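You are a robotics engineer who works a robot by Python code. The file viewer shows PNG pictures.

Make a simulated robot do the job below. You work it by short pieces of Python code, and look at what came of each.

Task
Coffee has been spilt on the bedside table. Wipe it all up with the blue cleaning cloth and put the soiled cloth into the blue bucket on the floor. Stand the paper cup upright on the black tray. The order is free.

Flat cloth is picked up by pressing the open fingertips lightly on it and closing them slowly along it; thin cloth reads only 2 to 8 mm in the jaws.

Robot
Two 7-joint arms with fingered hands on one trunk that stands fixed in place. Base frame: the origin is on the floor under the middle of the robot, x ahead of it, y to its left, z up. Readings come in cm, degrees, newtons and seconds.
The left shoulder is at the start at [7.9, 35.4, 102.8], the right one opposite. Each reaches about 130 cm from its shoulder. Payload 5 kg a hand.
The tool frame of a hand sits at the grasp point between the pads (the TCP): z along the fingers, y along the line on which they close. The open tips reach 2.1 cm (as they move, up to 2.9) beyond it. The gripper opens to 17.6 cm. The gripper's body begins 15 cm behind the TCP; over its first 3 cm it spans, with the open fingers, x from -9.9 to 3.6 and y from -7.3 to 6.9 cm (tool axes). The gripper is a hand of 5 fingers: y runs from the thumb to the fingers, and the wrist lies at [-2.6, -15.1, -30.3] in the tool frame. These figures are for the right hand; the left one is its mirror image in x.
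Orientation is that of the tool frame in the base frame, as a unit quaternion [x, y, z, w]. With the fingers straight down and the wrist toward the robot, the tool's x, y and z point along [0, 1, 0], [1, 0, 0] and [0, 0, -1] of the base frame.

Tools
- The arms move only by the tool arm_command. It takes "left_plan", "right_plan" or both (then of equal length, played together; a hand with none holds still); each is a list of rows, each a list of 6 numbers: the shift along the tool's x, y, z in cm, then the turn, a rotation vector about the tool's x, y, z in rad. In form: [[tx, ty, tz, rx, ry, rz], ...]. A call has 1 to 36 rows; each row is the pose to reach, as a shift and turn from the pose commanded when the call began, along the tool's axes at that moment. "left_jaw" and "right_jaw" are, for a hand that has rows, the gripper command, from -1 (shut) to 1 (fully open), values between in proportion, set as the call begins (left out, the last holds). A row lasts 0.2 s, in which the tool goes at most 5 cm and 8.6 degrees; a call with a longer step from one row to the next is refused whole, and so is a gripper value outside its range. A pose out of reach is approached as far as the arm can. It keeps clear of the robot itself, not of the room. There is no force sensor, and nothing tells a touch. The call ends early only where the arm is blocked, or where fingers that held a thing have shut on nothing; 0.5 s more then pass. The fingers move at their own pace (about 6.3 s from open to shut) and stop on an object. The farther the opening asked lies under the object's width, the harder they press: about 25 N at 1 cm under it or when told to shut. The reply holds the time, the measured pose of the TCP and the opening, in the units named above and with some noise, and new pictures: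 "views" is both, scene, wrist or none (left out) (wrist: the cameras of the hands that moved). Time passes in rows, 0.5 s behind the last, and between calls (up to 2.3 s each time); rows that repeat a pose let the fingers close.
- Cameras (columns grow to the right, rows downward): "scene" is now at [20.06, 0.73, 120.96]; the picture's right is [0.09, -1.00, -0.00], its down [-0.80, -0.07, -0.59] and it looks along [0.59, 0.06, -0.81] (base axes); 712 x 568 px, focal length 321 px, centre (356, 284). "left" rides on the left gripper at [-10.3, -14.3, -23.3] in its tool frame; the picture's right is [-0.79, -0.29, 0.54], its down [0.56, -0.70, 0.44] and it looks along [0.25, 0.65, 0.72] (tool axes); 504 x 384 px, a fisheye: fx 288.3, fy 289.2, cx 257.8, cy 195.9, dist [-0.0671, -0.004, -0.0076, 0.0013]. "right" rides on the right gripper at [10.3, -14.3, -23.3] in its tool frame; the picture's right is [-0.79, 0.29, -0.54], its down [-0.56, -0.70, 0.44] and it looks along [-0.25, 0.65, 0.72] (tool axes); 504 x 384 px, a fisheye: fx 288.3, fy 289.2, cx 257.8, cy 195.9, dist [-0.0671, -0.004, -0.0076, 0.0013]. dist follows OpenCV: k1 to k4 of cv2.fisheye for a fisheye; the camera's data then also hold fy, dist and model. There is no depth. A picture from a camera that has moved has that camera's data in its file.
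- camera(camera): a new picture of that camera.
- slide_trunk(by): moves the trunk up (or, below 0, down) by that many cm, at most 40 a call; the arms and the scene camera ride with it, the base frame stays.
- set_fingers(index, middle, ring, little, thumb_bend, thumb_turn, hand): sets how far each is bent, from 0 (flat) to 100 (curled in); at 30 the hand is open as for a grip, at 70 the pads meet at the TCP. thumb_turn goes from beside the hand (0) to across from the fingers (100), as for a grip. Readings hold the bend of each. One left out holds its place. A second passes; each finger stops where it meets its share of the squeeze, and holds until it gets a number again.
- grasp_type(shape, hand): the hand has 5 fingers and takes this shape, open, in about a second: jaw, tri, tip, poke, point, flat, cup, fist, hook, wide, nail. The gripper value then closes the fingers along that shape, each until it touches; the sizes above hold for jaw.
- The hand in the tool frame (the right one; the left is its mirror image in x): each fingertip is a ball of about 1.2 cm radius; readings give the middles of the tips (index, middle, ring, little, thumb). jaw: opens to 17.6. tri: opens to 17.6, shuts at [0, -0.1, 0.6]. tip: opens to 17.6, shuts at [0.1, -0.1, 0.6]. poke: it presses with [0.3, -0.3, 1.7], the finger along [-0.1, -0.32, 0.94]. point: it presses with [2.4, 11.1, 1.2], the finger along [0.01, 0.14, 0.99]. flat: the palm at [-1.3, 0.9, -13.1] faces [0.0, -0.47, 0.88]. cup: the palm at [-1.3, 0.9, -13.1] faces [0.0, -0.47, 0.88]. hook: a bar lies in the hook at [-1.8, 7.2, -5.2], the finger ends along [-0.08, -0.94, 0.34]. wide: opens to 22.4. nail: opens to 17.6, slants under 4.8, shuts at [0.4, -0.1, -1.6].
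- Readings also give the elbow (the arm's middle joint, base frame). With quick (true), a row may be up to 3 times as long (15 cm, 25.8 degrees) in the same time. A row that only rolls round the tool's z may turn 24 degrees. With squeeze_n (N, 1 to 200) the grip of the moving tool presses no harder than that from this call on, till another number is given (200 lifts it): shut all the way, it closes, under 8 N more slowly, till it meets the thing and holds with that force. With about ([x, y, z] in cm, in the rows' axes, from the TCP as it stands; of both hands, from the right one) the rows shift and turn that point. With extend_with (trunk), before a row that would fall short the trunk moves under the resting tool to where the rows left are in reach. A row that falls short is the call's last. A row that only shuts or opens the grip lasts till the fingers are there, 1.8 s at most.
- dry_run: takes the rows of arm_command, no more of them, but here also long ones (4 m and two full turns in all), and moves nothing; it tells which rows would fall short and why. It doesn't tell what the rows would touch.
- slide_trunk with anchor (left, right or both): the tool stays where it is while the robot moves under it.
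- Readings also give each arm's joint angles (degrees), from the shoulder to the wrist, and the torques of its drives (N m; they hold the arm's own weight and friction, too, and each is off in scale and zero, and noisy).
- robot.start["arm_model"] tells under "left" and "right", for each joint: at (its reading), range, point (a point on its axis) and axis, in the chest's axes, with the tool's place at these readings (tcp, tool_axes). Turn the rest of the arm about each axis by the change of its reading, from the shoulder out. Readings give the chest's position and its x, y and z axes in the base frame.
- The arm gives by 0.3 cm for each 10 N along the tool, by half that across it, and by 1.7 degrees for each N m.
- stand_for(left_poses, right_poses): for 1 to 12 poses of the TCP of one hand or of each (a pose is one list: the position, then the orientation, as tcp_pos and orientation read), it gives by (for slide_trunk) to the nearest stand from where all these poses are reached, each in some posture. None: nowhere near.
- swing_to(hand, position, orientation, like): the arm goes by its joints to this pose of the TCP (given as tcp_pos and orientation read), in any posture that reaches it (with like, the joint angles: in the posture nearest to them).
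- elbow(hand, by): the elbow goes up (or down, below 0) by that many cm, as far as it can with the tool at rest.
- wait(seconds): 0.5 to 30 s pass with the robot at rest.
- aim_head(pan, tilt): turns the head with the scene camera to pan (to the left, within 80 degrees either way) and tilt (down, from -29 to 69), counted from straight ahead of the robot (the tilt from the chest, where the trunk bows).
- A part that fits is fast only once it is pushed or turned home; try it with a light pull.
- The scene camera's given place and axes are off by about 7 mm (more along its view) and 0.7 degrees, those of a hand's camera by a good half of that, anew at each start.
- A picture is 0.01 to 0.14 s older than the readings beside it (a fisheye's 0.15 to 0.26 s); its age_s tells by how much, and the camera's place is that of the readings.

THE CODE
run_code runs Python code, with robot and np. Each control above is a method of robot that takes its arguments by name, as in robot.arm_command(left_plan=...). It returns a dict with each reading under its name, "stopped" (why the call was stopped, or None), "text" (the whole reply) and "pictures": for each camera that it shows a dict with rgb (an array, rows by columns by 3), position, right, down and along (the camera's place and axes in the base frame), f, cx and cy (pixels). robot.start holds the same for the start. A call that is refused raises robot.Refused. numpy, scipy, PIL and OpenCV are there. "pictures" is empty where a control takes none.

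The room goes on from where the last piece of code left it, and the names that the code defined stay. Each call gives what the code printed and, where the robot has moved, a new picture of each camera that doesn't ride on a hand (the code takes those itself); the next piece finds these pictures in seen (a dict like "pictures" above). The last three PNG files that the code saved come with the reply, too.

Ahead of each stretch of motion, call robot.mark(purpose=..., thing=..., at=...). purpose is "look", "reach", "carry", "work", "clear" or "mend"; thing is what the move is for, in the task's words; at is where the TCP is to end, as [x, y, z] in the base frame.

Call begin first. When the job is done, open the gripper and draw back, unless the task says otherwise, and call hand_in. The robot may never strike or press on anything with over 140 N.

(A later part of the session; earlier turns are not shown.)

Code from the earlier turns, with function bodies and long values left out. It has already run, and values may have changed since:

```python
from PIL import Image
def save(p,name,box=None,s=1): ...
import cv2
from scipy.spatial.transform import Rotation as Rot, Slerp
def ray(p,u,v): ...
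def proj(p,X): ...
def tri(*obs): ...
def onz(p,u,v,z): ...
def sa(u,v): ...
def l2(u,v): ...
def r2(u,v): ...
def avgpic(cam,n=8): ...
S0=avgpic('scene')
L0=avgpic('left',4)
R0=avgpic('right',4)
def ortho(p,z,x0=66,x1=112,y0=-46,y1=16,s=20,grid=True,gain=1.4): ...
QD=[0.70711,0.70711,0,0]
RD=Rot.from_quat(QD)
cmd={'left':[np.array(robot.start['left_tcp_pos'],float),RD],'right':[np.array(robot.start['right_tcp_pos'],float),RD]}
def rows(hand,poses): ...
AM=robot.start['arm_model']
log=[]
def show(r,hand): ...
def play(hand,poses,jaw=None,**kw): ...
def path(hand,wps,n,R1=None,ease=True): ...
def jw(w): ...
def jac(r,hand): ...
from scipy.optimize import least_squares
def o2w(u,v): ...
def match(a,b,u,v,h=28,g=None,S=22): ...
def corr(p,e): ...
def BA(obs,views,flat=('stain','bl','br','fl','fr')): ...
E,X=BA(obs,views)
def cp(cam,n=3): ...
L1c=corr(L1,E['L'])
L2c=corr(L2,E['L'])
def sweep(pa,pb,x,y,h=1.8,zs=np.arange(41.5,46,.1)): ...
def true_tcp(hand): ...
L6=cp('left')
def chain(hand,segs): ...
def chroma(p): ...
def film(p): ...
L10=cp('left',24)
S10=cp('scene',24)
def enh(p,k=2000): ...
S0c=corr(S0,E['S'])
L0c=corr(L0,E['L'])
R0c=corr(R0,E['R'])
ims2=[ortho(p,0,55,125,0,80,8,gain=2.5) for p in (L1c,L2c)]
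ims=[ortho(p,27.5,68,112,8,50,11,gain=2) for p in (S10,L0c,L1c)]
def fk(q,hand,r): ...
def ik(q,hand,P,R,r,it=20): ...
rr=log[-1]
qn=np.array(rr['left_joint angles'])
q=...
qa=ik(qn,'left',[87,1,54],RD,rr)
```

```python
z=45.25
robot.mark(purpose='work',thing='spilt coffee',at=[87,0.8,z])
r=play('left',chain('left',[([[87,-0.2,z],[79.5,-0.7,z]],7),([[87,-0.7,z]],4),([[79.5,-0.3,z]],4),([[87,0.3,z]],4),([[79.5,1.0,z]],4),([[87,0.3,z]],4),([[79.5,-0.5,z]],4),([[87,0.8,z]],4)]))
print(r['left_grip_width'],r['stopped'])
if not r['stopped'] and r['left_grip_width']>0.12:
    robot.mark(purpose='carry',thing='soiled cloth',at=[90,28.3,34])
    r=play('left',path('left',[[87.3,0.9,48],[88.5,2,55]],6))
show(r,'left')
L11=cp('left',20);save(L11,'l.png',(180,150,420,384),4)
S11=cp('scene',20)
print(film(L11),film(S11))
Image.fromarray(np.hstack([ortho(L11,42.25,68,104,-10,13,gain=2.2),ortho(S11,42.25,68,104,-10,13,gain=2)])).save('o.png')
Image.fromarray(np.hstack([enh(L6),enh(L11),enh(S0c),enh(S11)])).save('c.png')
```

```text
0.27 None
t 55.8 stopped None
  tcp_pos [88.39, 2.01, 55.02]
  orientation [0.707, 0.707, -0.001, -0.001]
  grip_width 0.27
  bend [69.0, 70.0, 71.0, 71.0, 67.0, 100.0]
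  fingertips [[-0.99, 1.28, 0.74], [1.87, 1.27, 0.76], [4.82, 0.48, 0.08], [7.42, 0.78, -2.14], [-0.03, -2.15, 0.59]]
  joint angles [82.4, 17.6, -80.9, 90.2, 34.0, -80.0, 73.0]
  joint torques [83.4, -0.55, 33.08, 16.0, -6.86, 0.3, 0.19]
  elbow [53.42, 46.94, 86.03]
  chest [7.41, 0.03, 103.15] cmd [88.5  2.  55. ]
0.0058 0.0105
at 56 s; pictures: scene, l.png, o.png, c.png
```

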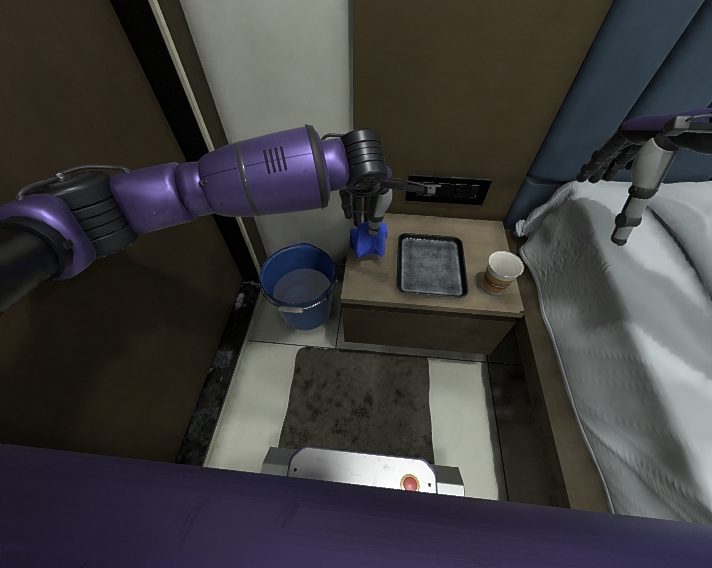

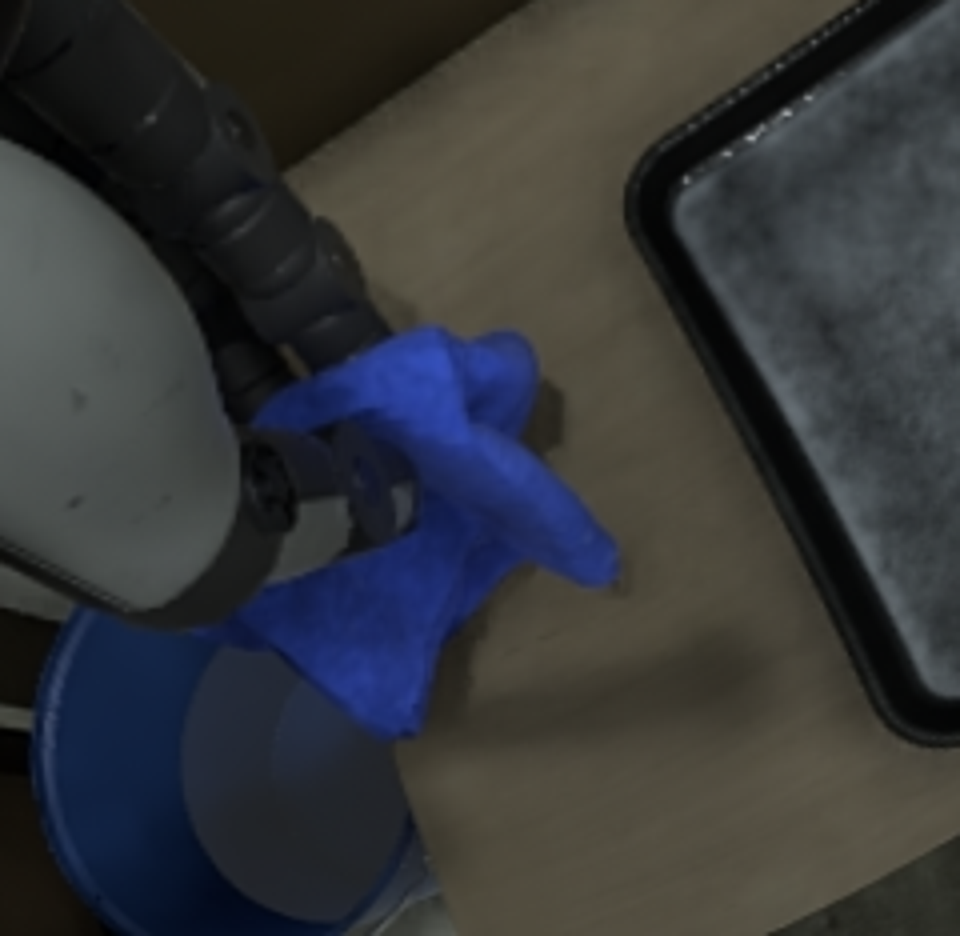

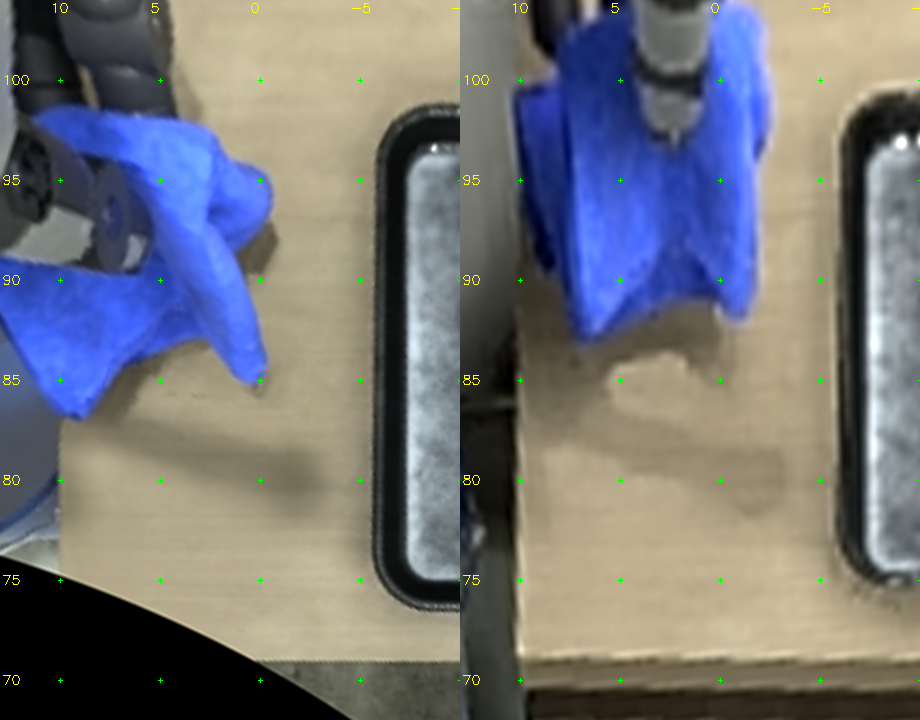

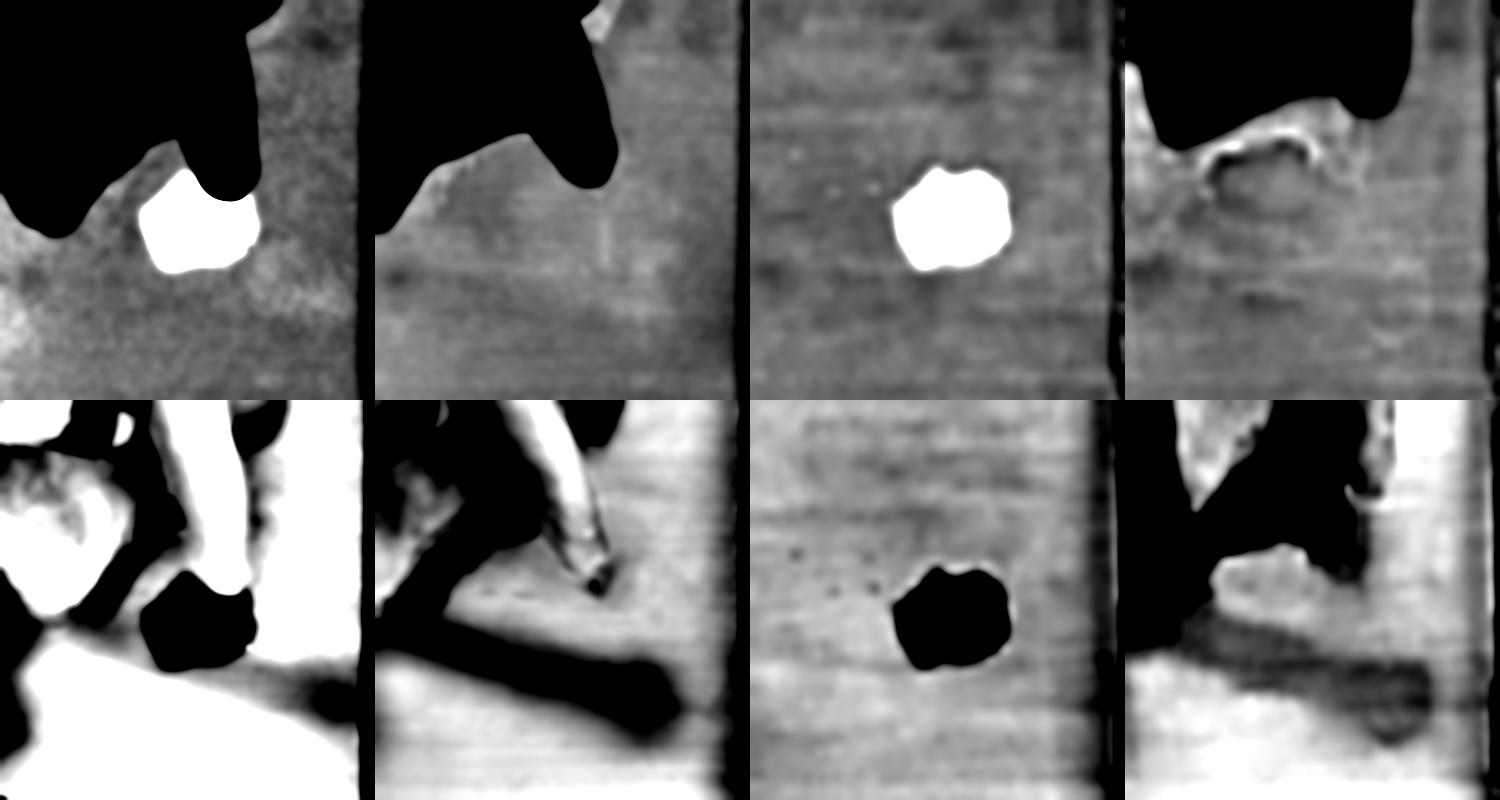

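```python
rr=log[-1];qa=np.array(rr['left_joint angles'])
goal=[89.8,27.8,43]
qb=ik([39,2,-5,93,0,-78,7],'left',goal,RD,rr,40);print(qb.round(1))
for t in np.linspace(0,1,9):
    pts,_,T=fk((1-t)*qa+t*qb,'left',rr);print('  ',pts[7].round(1),pts[3].round(1))
robot.mark(purpose='carry',thing='soiled cloth',at=[90,27.8,33])
r=robot.swing_to(hand='left',position=goal,orientation=QD,like=[float(v) for v in qb]);log.append(r)
cmd['left']=[np.array(goal,float),RD]
show(r,'left');print(true_tcp('left'))
L12=cp('left',6);save(L12,'l.png',s=2)
S12=cp('scene',20)
Image.fromarray(ortho(S12,42.25,gain=1.6)).save('o.png')
Image.fromarray(np.hstack([chroma(S0c),chroma(S12)])).save('c.png')
```

```text
[ 38.    0.9  -6.7  89.7  -0.7 -76.4   6.9]
   [86.9  2.  55.2] [53.2 47.1 85.1]
   [87.6 -1.1 57.5] [51.9 45.4 81.2]
   [88.9 -2.2 59.3] [50.1 43.9 77.3]
   [90.5 -1.4 60.3] [47.9 42.4 73.6]
   [92.2  1.4 60.1] [45.4 40.9 70.1]
   [93.6  6.  58.3] [42.4 39.6 66.8]
   [94.  12.2 54.8] [39.  38.3 63.7]
   [92.9 19.6 49.6] [35.3 37.  61. ]
   [89.8 27.8 43. ] [31.2 35.8 58.5]
t 60.6 stopped None
  tcp_pos [89.77, 27.78, 43.05]
  orientation [0.708, 0.706, -0.002, 0.004]
  grip_width 0.27
  bend [69.0, 70.0, 71.0, 71.0, 67.0, 100.0]
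  fingertips [[-0.99, 1.28, 0.74], [1.87, 1.27, 0.76], [4.82, 0.48, 0.08], [7.42, 0.78, -2.14], [-0.03, -2.15, 0.59]]
  joint angles [36.3, 1.1, -6.6, 92.6, -0.2, -77.1, 6.9]
  joint torques [68.01, 1.25, 2.83, 34.77, 0.06, 3.68, -0.18]
  elbow [30.25, 36.02, 58.16]
  chest [7.4, 0.04, 103.14] cmd [89.8 27.8 43. ]
(array([89.83, 27.71, 43.02]), array([-0.36, -0.21, -0.12]))
at 61 s; pictures: scene, l.png, o.png, c.png
```

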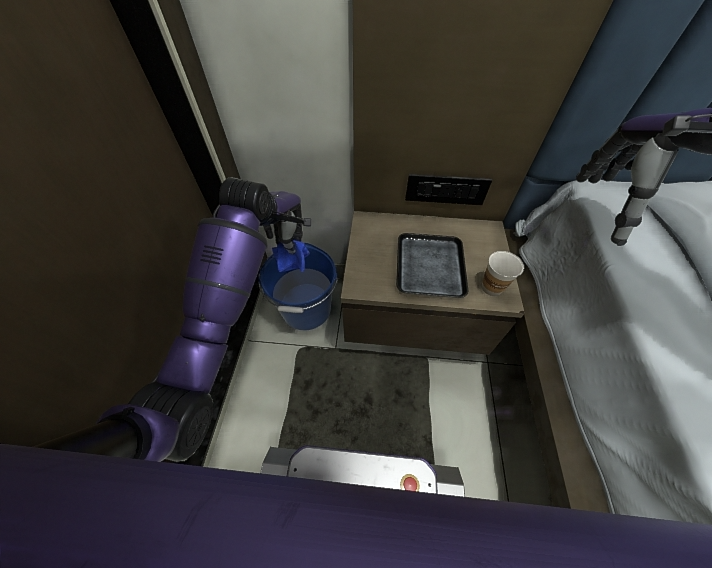

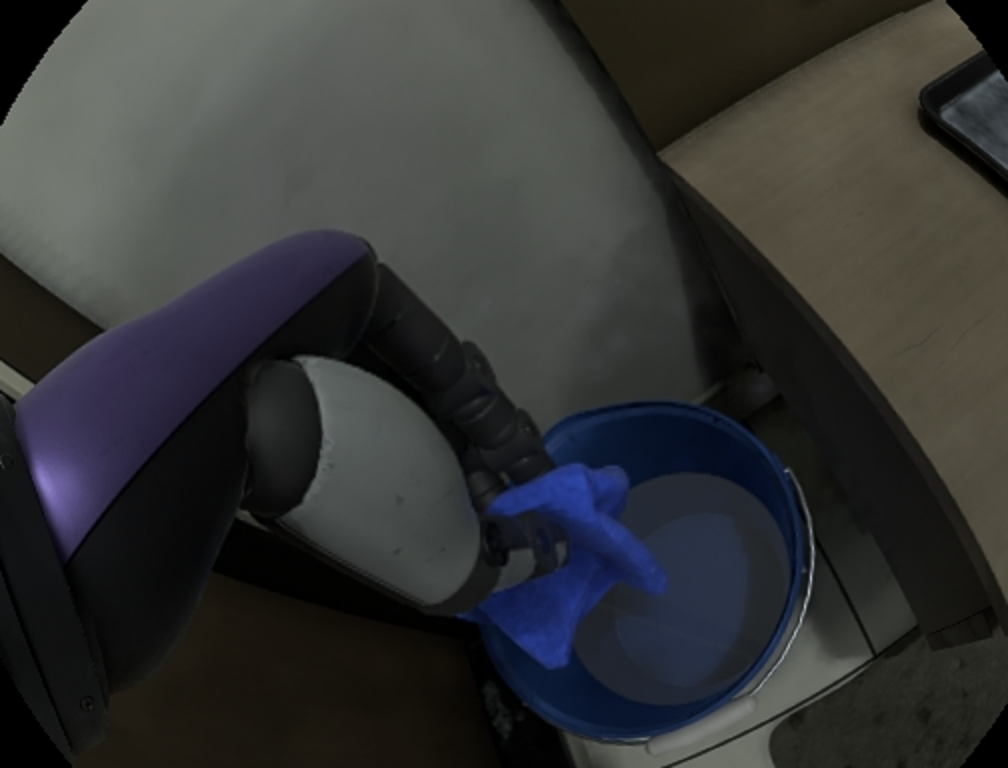

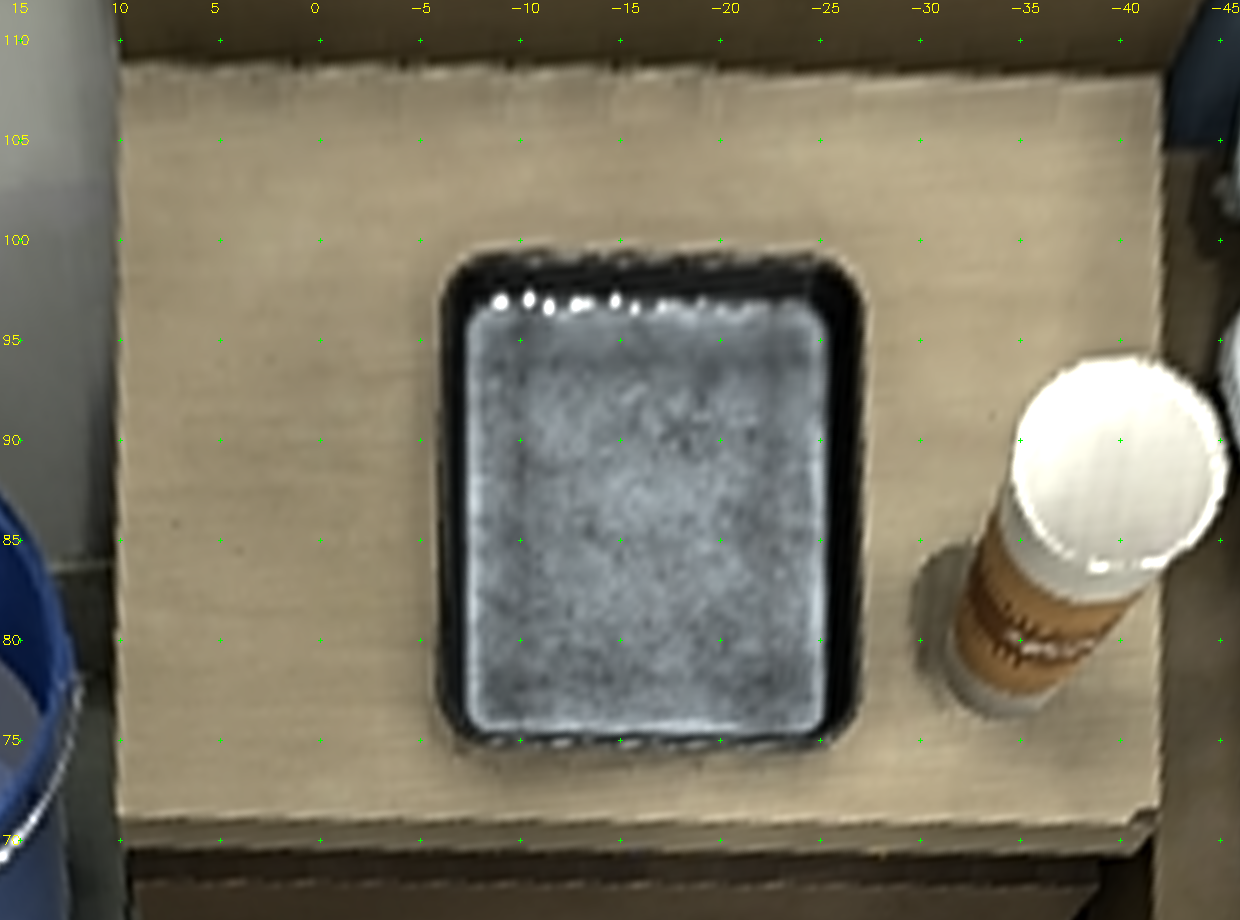

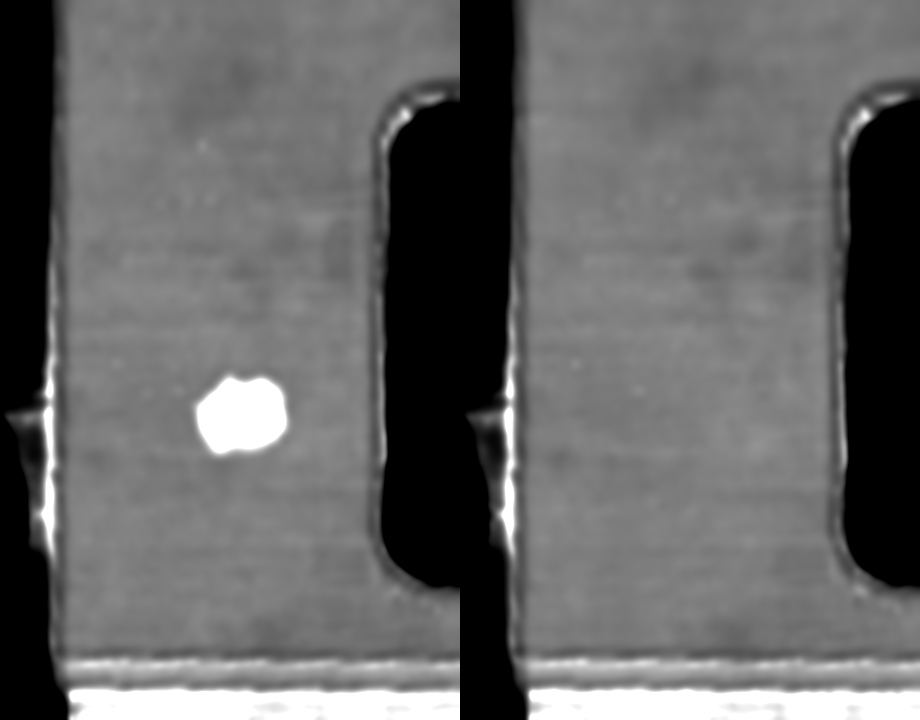

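```python
print('duvet corner',tri((S0c,*sa(1120,362)[1:]),(R0c,*r2(360,478)[1:]),(L2c,*l2(843,215)[1:])))
def rimpts(p,c,rad,z):
    out=[]
    g=np.asarray(p['rgb'],np.float32)[...,2]
    for a in np.linspace(0,2*np.pi,40,endpoint=False):
        rs=np.linspace(rad-.8,rad+.8,65)
        uv=proj(p,np.c_[c[0]+rs*np.cos(a),c[1]+rs*np.sin(a),np.full(65,z)]).astype(np.float32)
        v=cv2.remap(g,uv[None,:,0],uv[None,:,1],cv2.INTER_CUBIC)[0]
        d=np.convolve(np.gradient(v),np.ones(7)/7,'same');i=np.argmin(d)
        if d[i]<-1.5 and 3<i<61: out.append(uv[i])
    return out
c=np.array([78.8,-34.1,54.1,4.5])
for _ in range(3):
    RP=[(p,uv) for p in (S0c,R0c,L2c) for uv in rimpts(p,c,c[3],c[2])]
    rays=[ray(p,*uv) for p,uv in RP]
    f=lambda c:[np.linalg.norm((o+d*(c[2]-o[2])/d[2])[:2]-c[:2])-c[3] for o,d in rays]
    s=least_squares(f,c,loss='soft_l1',f_scale=.1);c=s.x;print(c.round(2),len(RP),np.std(s.fun).round(2))
cup=c
Image.fromarray(np.hstack([ortho(p,c[2],68,92,-45,-23,gain=1.2) for p in (S12,R0c,L2c)])).save('o.png')
for z in (45,50,55): print(z,[onz(S0c,u,v,z) for u,v in ((520,250),(560,370),(617,510))])
q=np.array(r['right_joint angles'])
for P in [[80,-40,68],[78.8,-34,61],[78.8,-34,52],[85,-16,55]]:
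    q=ik(q,'right',P,RD,r);print(P,q.round(0),fk(q,'right',r)[0][3].round(1))
```

```text
duvet corner (array([ 92.63, -43.95,  44.73]), [0.13, 0.19, 0.32])
[ 78.88 -34.11  53.44   4.54] 119 0.09
[ 78.89 -34.11  53.45   4.55] 116 0.09
[ 78.89 -34.11  53.46   4.54] 116 0.09
45 [array([ 92.23, -43.96,  45.  ]), array([ 53.48, -45.7 ,  45.  ]), array([ 25.94, -48.92,  45.  ])]
50 [array([ 87.47, -41.01,  50.  ]), array([ 51.29, -42.63,  50.  ]), array([ 25.58, -45.63,  50.  ])]
55 [array([ 82.71, -38.05,  55.  ]), array([ 49.1 , -39.56,  55.  ]), array([ 25.22, -42.35,  55.  ])]
[80, -40, 68] [ 50.  38. -21. 115.  35. -97.  32.] [ 34.1 -65.   72.1]
[78.8, -34, 61] [ 46.  34. -26. 116.  27. -93.  35.] [ 32.6 -62.   68.4]
[78.8, -34, 52] [ 39.  34. -28. 112.  23. -84.  35.] [ 28.7 -61.9  65.8]
[85, -16, 55] [ 52.  17. -39. 101.  13. -91.  40.] [ 39.5 -47.6  66. ]
at 61 s; pictures: o.png
```

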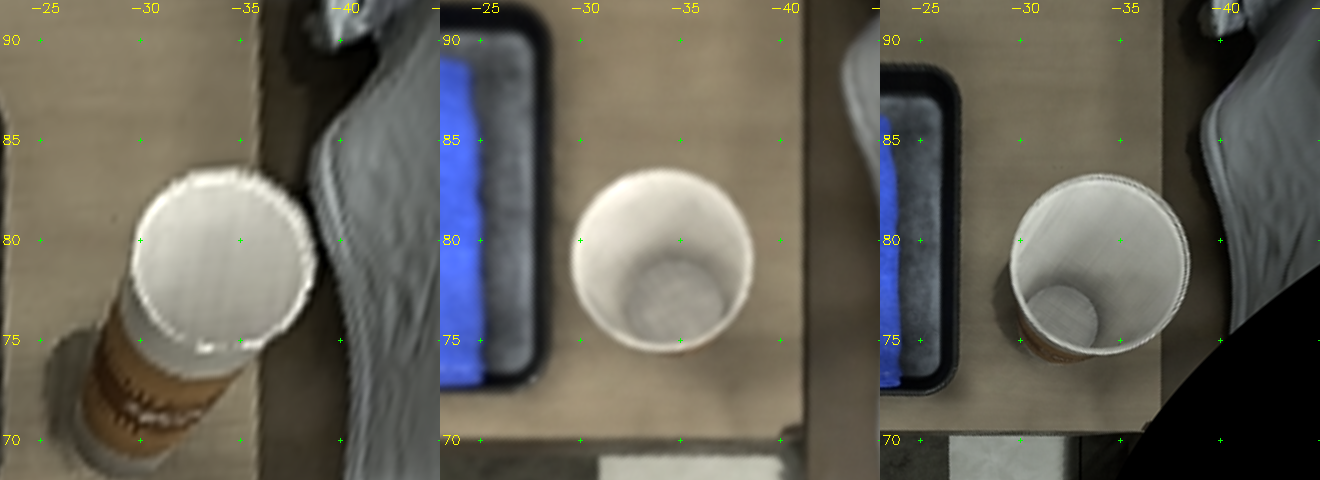

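```python
G=[78.9,-33.85,52.0]
robot.mark(purpose='reach',thing='paper cup',at=G)
r=robot.grasp_type(shape='tri',hand='right');print(r['right_fingertips'],r['right_bend'])
print(true_tcp('right'))
r=play('right',path('right',[[79.8,-38.5,66],[78.9,-33.9,58.5],G],15),jaw=jw(12.5))
show(r,'right');print(true_tcp('right'))
R1=cp('right',4);save(R1,'r.png',s=2)
S13=cp('scene');save(S13,'a.png',(380,170,600,320),5)
```

```text
[[1.5, 9.91, 0.61], [-1.49, 9.98, 0.73], [-4.33, -1.28, -9.29], [-6.42, -1.64, -9.93], [-0.04, -10.18, 0.36]] [31.0, 30.0, 94.0, 93.0, 31.0, 97.0]
(array([ 81.41, -47.87,  73.06]), array([-0.13,  0.01, -0.18]))
STOPPED time: 64.9
left_tcp_pos: [89.79, 27.77, 43.1]
left_orientation: [0.708, 0.706, 0.0, 0.0]
left_grip_width: 0.27
left_shape: jaw
left_bend: [69.0, 70.0, 71.0, 71.0, 67.0, 100.0]
left_fingertips: [[-0.99, 1.28, 0.74], [1.87, 1.27, 0.76], [4.82, 0.48, 0.08], [7.41, 0.91, -2.07], [-0.03, -2.15, 0.59]]
left_joint angles: [36.5, 1.1, -6.8, 92.6, -0.6, -77.5, 7.0]
left_joint torques: [70.71, 4.04, 2.22, 35.66, -0.29, 3.75, 0.21]
left_elbow: [30.76, 35.86, 58.1]
right_tcp_pos: [79.77, -37.82, 65.14]
right_orientation: [0.708, 0.706, -0.004, 0.006]
right_grip_width: 12.83
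right_shape: tri
right_bend: [41.0, 42.0, 95.0, 96.0, 41.0, 99.0]
right_fingertips: [[1.44, 7.45, 0.69], [-1.55, 7.46, 0.74], [-4.3, -1.21, -9.73], [-6.35, -1.39, -10.84], [-0.05, -7.61, 0.56]]
right_joint angles: [48.4, 38.5, -24.9, 118.0, 32.2, -95.7, 35.5]
right_joint torques: [48.4, 5.97, 12.95, 21.42, -2.86, 4.27, -0.12]
right_elbow: [33.49, -65.23, 71.67]
right joints allow a turn about the tool's z of: [40.0, -210.0]
trunk travel left (down, up): [-19.1, 61.0]
chest position: [7.46, 0.01, 103.13]
chest axes: [[0.9683, -0.0001, -0.2498], [0.0, 1.0, -0.0001], [0.2498, 0.0001, 0.9683]]
head pan, tilt: [5.3, 52.9]
stopped in row 9 (right hand): the arm was blocked; the commanded pose is now the measured one
t 64.9 stopped stopped in row 9 (right hand): the arm was blocked; the commanded pose is now the measured one
  tcp_pos [79.77, -37.82, 65.14]
  orientation [0.708, 0.706, -0.004, 0.006]
  grip_width 12.83
  bend [41.0, 42.0, 95.0, 96.0, 41.0, 99.0]
  fingertips [[1.44, 7.45, 0.69], [-1.55, 7.46, 0.74], [-4.3, -1.21, -9.73], [-6.35, -1.39, -10.84], [-0.05, -7.61, 0.56]]
  joint angles [48.4, 38.5, -24.9, 118.0, 32.2, -95.7, 35.5]
  joint torques [48.4, 5.97, 12.95, 21.42, -2.86, 4.27, -0.12]
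  elbow [33.49, -65.23, 71.67]
  chest [7.46, 0.01, 103.13] cmd [ 79.77 -37.82  65.14]
(array([ 79.81, -37.44,  65.28]), array([-0.24, -0.3 , -0.16]))
at 66 s; pictures: scene, r.png, a.png
```

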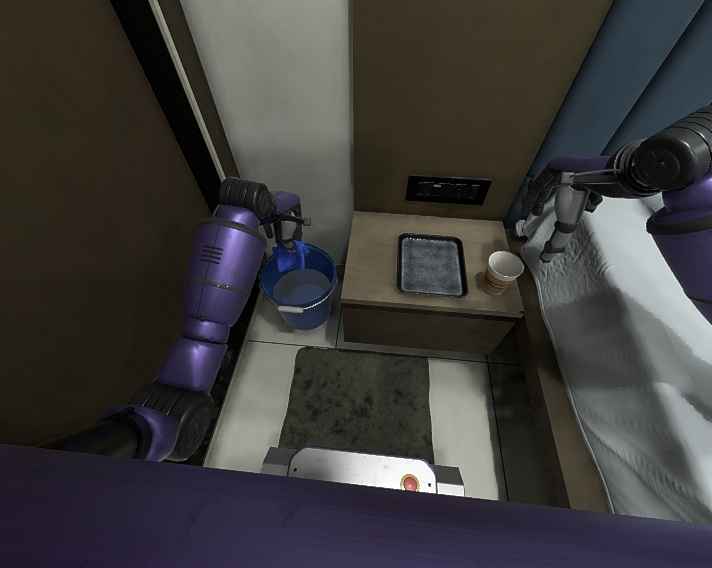

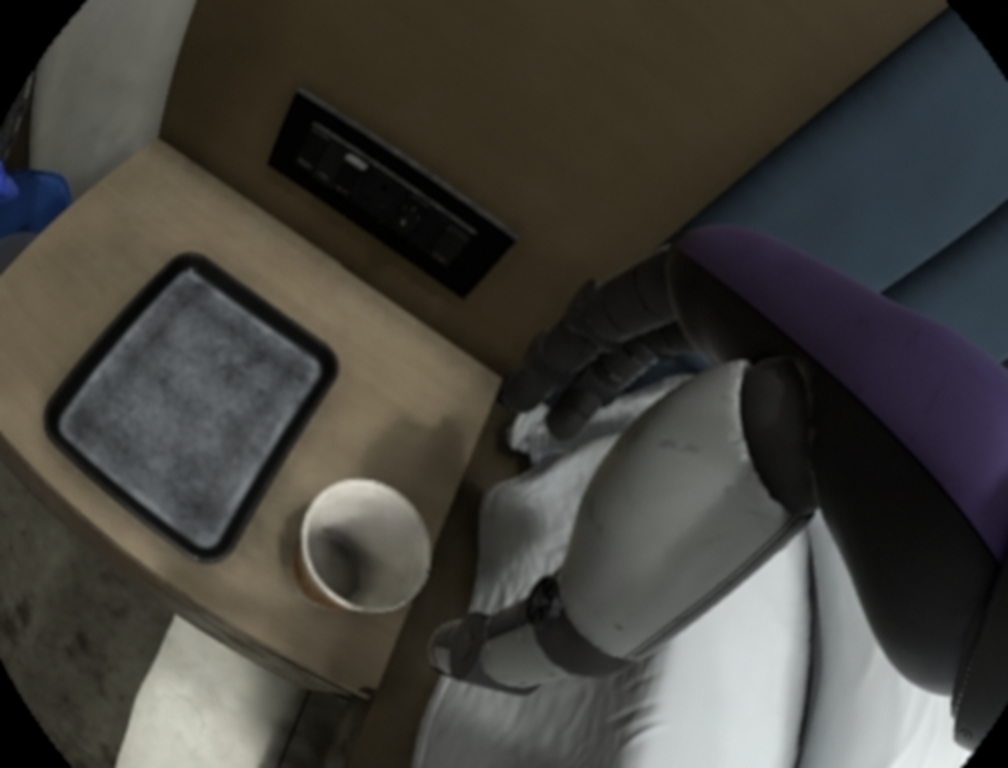

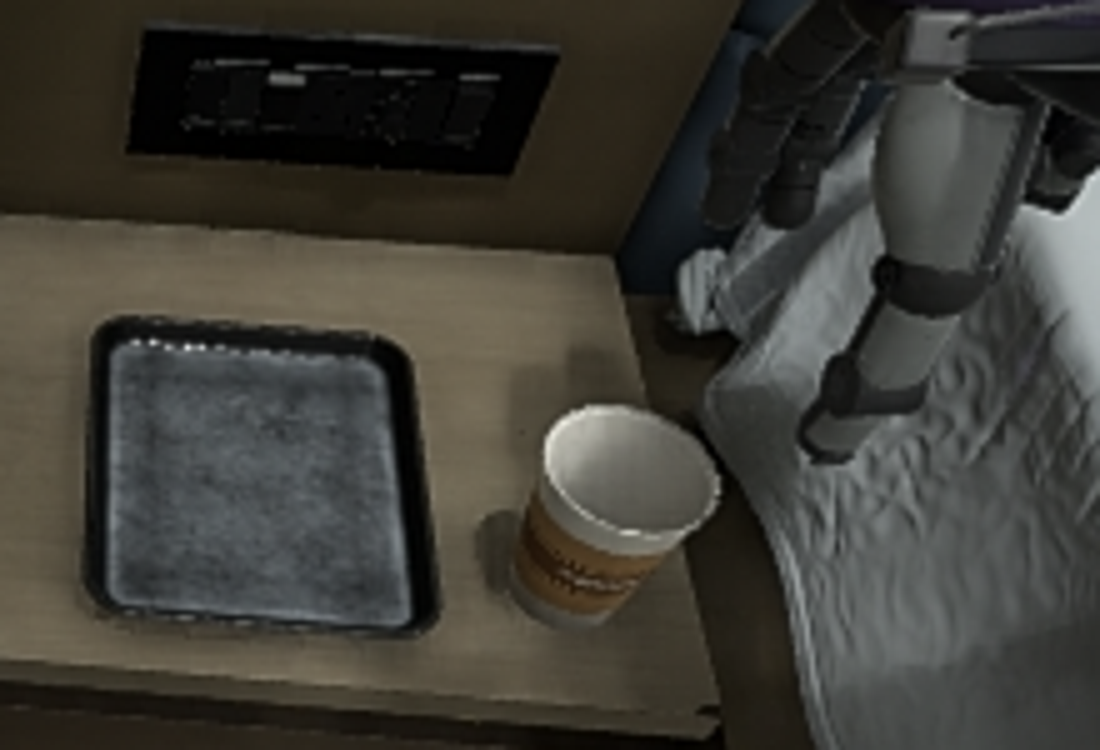

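```python
def sweep2(pa,pb,x,y,h=3,zs=np.arange(40,72,.5)):
    sc=[]
    for z in zs:
        ims=[]
        for p in (pa,pb):
            a=ortho(p,z,x-h,x+h+1e-6,y-h,y+h+1e-6,6,False,1.0).astype(np.float32).sum(2)
            a=cv2.GaussianBlur(a,(0,0),1)-cv2.GaussianBlur(a,(0,0),6);ims.append((a-a.mean())/(a.std()+1e-3))
        sc.append((ims[0]*ims[1]).mean())
    i=np.argmax(sc);return float(zs[i]),round(float(sc[i]),2)
for x in (58,64,70,76,82): print(x,[(y,)+sweep2(S0c,R0c,x,y) for y in (-48,-52,-56,-60,-64,-68)])
rr=log[-1];q=np.array(rr['right_joint angles'])
for P in [[79.3,-35.5,62.5],[79,-34.5,60.5]]:
    q=ik(q,'right',P,RD,rr);print(P,q.round(0),fk(q,'right',rr)[0][3].round(1))
# postures with a higher elbow
def ik_el(q,hand,P,R,r,ez):
    f=lambda q:np.r_[fk(q,hand,r)[0][7]-P,50*(R*fk(q,hand,r)[2].inv()).as_rotvec(),fk(q,hand,r)[0][3][2]-ez]
    return least_squares(f,q).x
qa=np.array(rr['right_joint angles'])
for ez in (78,82,86):
    qb=ik_el(qa,'right',[78.9,-34,60],RD,rr,ez);print(ez,qb.round(0),fk(qb,'right',rr)[0][3].round(1))
    print('   ',[fk((1-t)*qa+t*qb,'right',rr)[0][7].round(1) for t in (.25,.5,.75)])
    q=qb
    for P in [[78.9,-34,52],[82,-25,57],[85,-16,52.5]]:
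        q=ik(q,'right',P,RD,rr);print('   ',P,q.round(0),fk(q,'right',rr)[0][3].round(1))
```

```text
58 [(-48, 46.5, 0.26), (-52, 40.0, 0.0), (-56, 40.0, 0.0), (-60, 40.0, 0.0), (-64, 40.0, 0.0), (-68, 40.0, 0.0)]
64 [(-48, 42.0, 0.36), (-52, 50.0, 0.34), (-56, 49.0, 0.18), (-60, 47.5, 0.01), (-64, 40.0, 0.0), (-68, 40.0, 0.0)]
70 [(-48, 42.0, 0.85), (-52, 50.0, 0.64), (-56, 44.0, 0.39), (-60, 63.5, 0.24), (-64, 61.0, 0.31), (-68, 60.0, 0.22)]
76 [(-48, 42.0, 0.86), (-52, 71.5, 0.47), (-56, 54.5, 0.3), (-60, 60.0, 0.23), (-64, 65.0, 0.66), (-68, 62.0, 0.95)]
82 [(-48, 42.5, 0.8), (-52, 60.0, 0.58), (-56, 47.5, 0.19), (-60, 54.0, 0.17), (-64, 56.5, 0.26), (-68, 69.5, 0.67)]
[79.3, -35.5, 62.5] [ 47.  36. -27. 116.  30. -93.  36.] [ 33.1 -63.8  70.1]
[79, -34.5, 60.5] [ 46.  36. -28. 116.  28. -92.  37.] [ 32.5 -63.3  69.2]
78 [ 57.  47. -46. 116.  36. -84.  50.] [ 34.3 -70.   78. ]
    [array([ 78.8, -36.3,  64.5]), array([ 79.1, -35.1,  63.3]), array([ 79.1, -34.4,  61.7])]
    [78.9, -34, 52] [ 52.  46. -48. 112.  30. -77.  51.] [ 32.1 -69.6  75.3]
    [82, -25, 57] [ 59.  36. -50. 109.  29. -86.  52.] [ 39.3 -62.5  74.7]
    [85, -16, 52.5] [ 61.  26. -55. 100.  22. -84.  54.] [ 42.7 -54.6  72.4]
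82 [ 63.  50. -54. 116.  38. -80.  55.] [ 35.1 -71.9  82. ]
    [array([ 79.1, -35.7,  64.9]), array([ 79.4, -34.4,  63.7]), array([ 79.3, -33.8,  62. ])]
    [78.9, -34, 52] [ 58.  50. -57. 112.  32. -74.  56.] [ 33.5 -71.4  79.2]
    [82, -25, 57] [ 65.  39. -58. 109.  32. -83.  57.] [ 40.5 -64.5  78.4]
    [85, -16, 52.5] [ 66.  29. -62. 100.  26. -82.  59.] [ 44.3 -56.5  75.7]
86 [ 71.  53. -64. 116.  40. -77.  59.] [ 36.  -73.3  86. ]
    [array([ 79.4, -34.9,  65.3]), array([ 79.8, -33.3,  64.2]), array([ 79.6, -33. ,  62.4])]
    [78.9, -34, 52] [ 66.  52. -66. 112.  34. -71.  61.] [ 34.9 -72.7  83. ]
    [82, -25, 57] [ 71.  42. -67. 109.  35. -80.  62.] [ 41.8 -66.1  82.4]
    [85, -16, 52.5] [ 71.  31. -70. 100.  30. -79.  64.] [ 46.  -58.   79.4]
at 66 s; pictures: none, as the robot has not moved
```

```python
robot.mark(purpose='look',thing='bed beside the right elbow',at=[79.8,-37.6,65.2])
r=robot.aim_head(pan=-45,tilt=48)
print(r['head pan, tilt'],r['right_elbow'],r['right_tcp_pos'],r['right_joint torques'])
S14=cp('scene');print(S14['position'],S14['along'],proj(S14,r['right_elbow']))
```

```text
[-44.9, 48.0] [33.39, -64.52, 71.19] [79.76, -37.57, 65.3] [48.04, 11.19, 13.05, 20.22, -2.81, 3.75, -0.21]
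[ 18.36403919  -6.38650682 121.13404453] [ 0.45937779 -0.46657683 -0.75582942] [[490.90932811 256.4320219 ]]
at 67 s; pictures: scene
```

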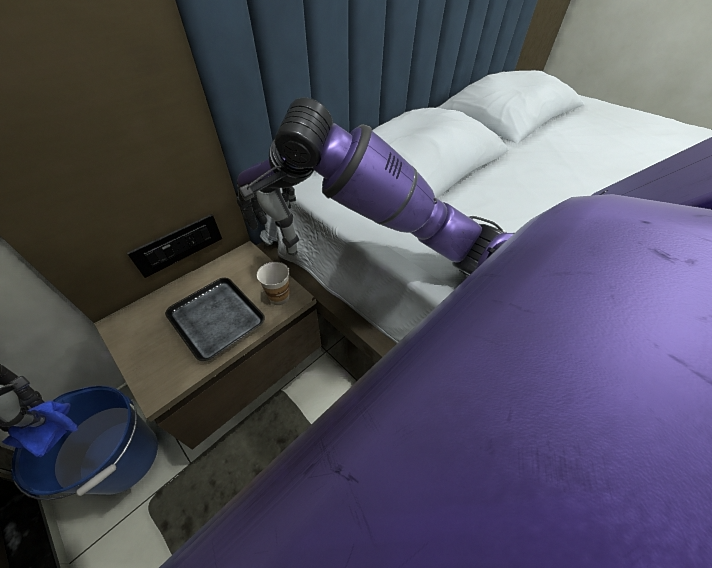

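```python
robot.mark(purpose='mend',thing='right elbow clear of the bed',at=[79.8,-37.6,65.2])
r=robot.elbow(hand='right',by=14);log.append(r)
show(r,'right');tp,dr=true_tcp('right');print(tp,dr)
cmd['right']=[np.array(tp,float),Rot.from_rotvec(np.radians(dr))*RD]
```

```text
t 68.9 stopped None
  tcp_pos [79.76, -37.55, 65.17]
  orientation [0.709, 0.705, -0.004, 0.006]
  grip_width 12.82
  bend [41.0, 42.0, 95.0, 96.0, 41.0, 99.0]
  fingertips [[1.44, 7.45, 0.69], [-1.55, 7.46, 0.74], [-4.3, -1.21, -9.73], [-6.35, -1.39, -10.84], [-0.05, -7.61, 0.56]]
  joint angles [66.3, 54.1, -52.0, 118.0, 43.1, -82.6, 52.5]
  joint torques [51.74, 13.41, 20.53, 12.11, -4.39, 2.43, -0.43]
  elbow [34.5, -74.14, 85.36]
  chest [7.38, -0.06, 103.19] cmd [ 79.77 -37.82  65.14]
[ 79.86 -37.43  65.26] [-0.75 -0.26 -0.29]
at 69 s; pictures: scene
```

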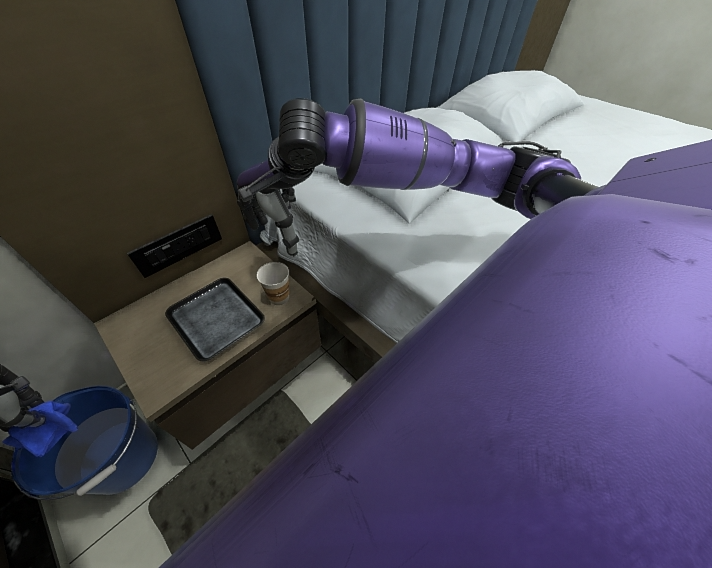

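```python
G=[79.0,-34.1,52.0]
robot.mark(purpose='reach',thing='paper cup',at=G)
r=play('right',path('right',[[79.1,-34.3,59.5],[79.0,-34.1,56],G],10,R1=RD),jaw=jw(12.3))
show(r,'right');print(true_tcp('right'))
R2=cp('right',4)
def overlay(p,name,circles,s=2,box=None):
    im=cv2.resize(np.clip(p['rgb']*1.3,0,255).astype(np.uint8),None,fx=s,fy=s,interpolation=cv2.INTER_CUBIC)
    for x,y,z,rad in circles:
        a=np.linspace(0,2*np.pi,36)
        for u,v in proj(p,np.c_[x+rad*np.cos(a),y+rad*np.sin(a),np.full(36,z)]): cv2.circle(im,(int((u+.5)*s),int((v+.5)*s)),1,(255,0,0),-1)
    im=Image.fromarray(im)
    if box: im=im.crop([b*s for b in box])
    im.save(name)
overlay(R2,'r.png',[cup])
```

```text
t 71.9 stopped None
  tcp_pos [78.84, -34.17, 51.97]
  orientation [0.705, 0.709, 0.0, 0.001]
  grip_width 12.46
  bend [42.0, 42.0, 95.0, 96.0, 42.0, 99.0]
  fingertips [[1.45, 7.3, 0.67], [-1.47, 7.41, 0.68], [-4.27, -1.2, -9.59], [-6.35, -1.39, -10.84], [0.01, -7.49, 0.6]]
  joint angles [57.4, 50.7, -56.6, 114.7, 32.0, -74.3, 56.3]
  joint torques [50.62, 11.22, 19.92, 15.38, -3.99, 2.54, -0.37]
  elbow [32.81, -72.25, 79.59]
  chest [7.39, -0.05, 103.12] cmd [ 79.  -34.1  52. ]
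(array([ 78.96, -34.07,  52.11]), array([ 0.01, -0.11,  0.28]))
at 72 s; pictures: scene, r.png
```

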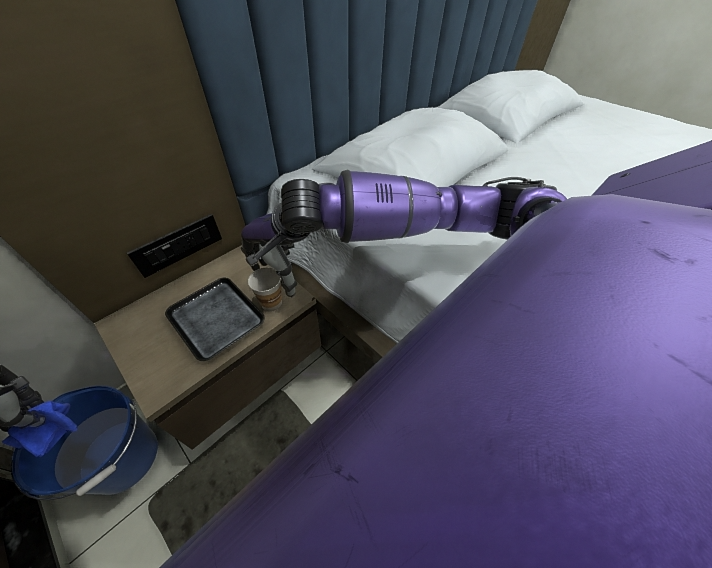

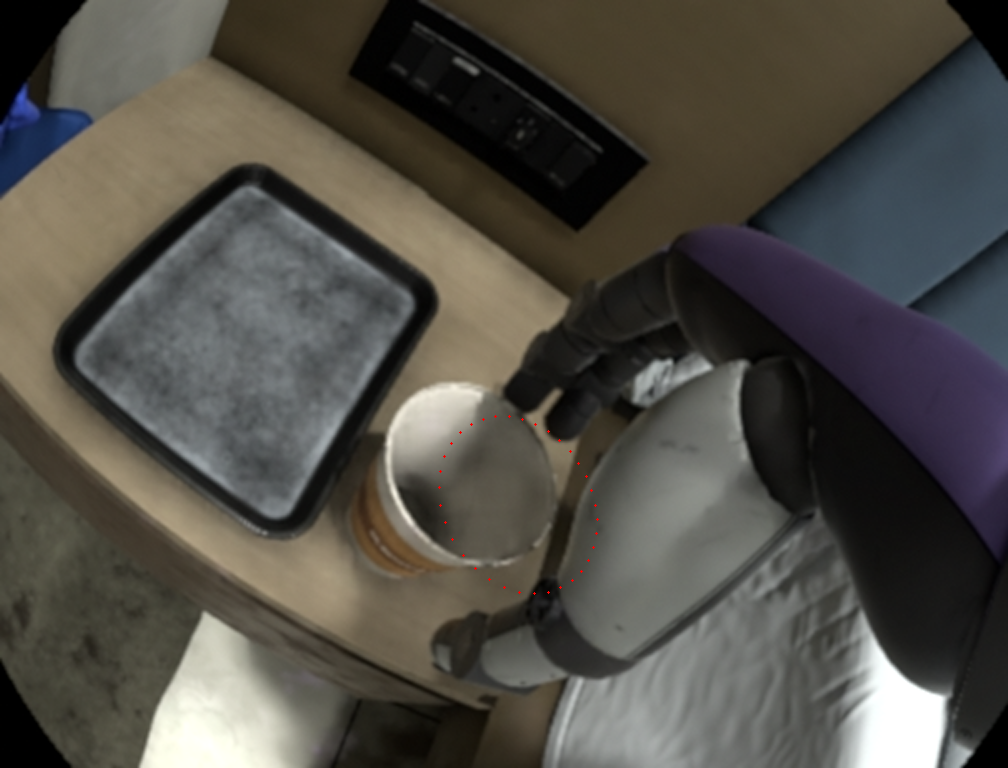

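```python
R3=cp('right',6);S15=cp('scene',10)
overlay(R3,'r.png',[cup,[cup[0],cup[1],42.25,3.0]],s=5,box=(150,160,350,360))
overlay(S14,'a1.png',[cup,[cup[0],cup[1],42.25,3.0]],s=7,box=(225,220,325,330))
overlay(S15,'a2.png',[cup,[cup[0],cup[1],42.25,3.0]],s=7,box=(225,220,325,330))
Image.fromarray(np.hstack([np.array(Image.open('a1.png')),np.array(Image.open('a2.png'))])).save('a.png')
overlay(R1,'r1.png',[cup,[cup[0],cup[1],42.25,3.0]],s=5,box=(100,180,280,360))
overlay(R3,'r.png',[cup,[cup[0],cup[1],42.25,3.0]],s=5,box=(150,160,350,360))
```

```text
at 72 s; pictures: a.png, r1.png, r.png
```

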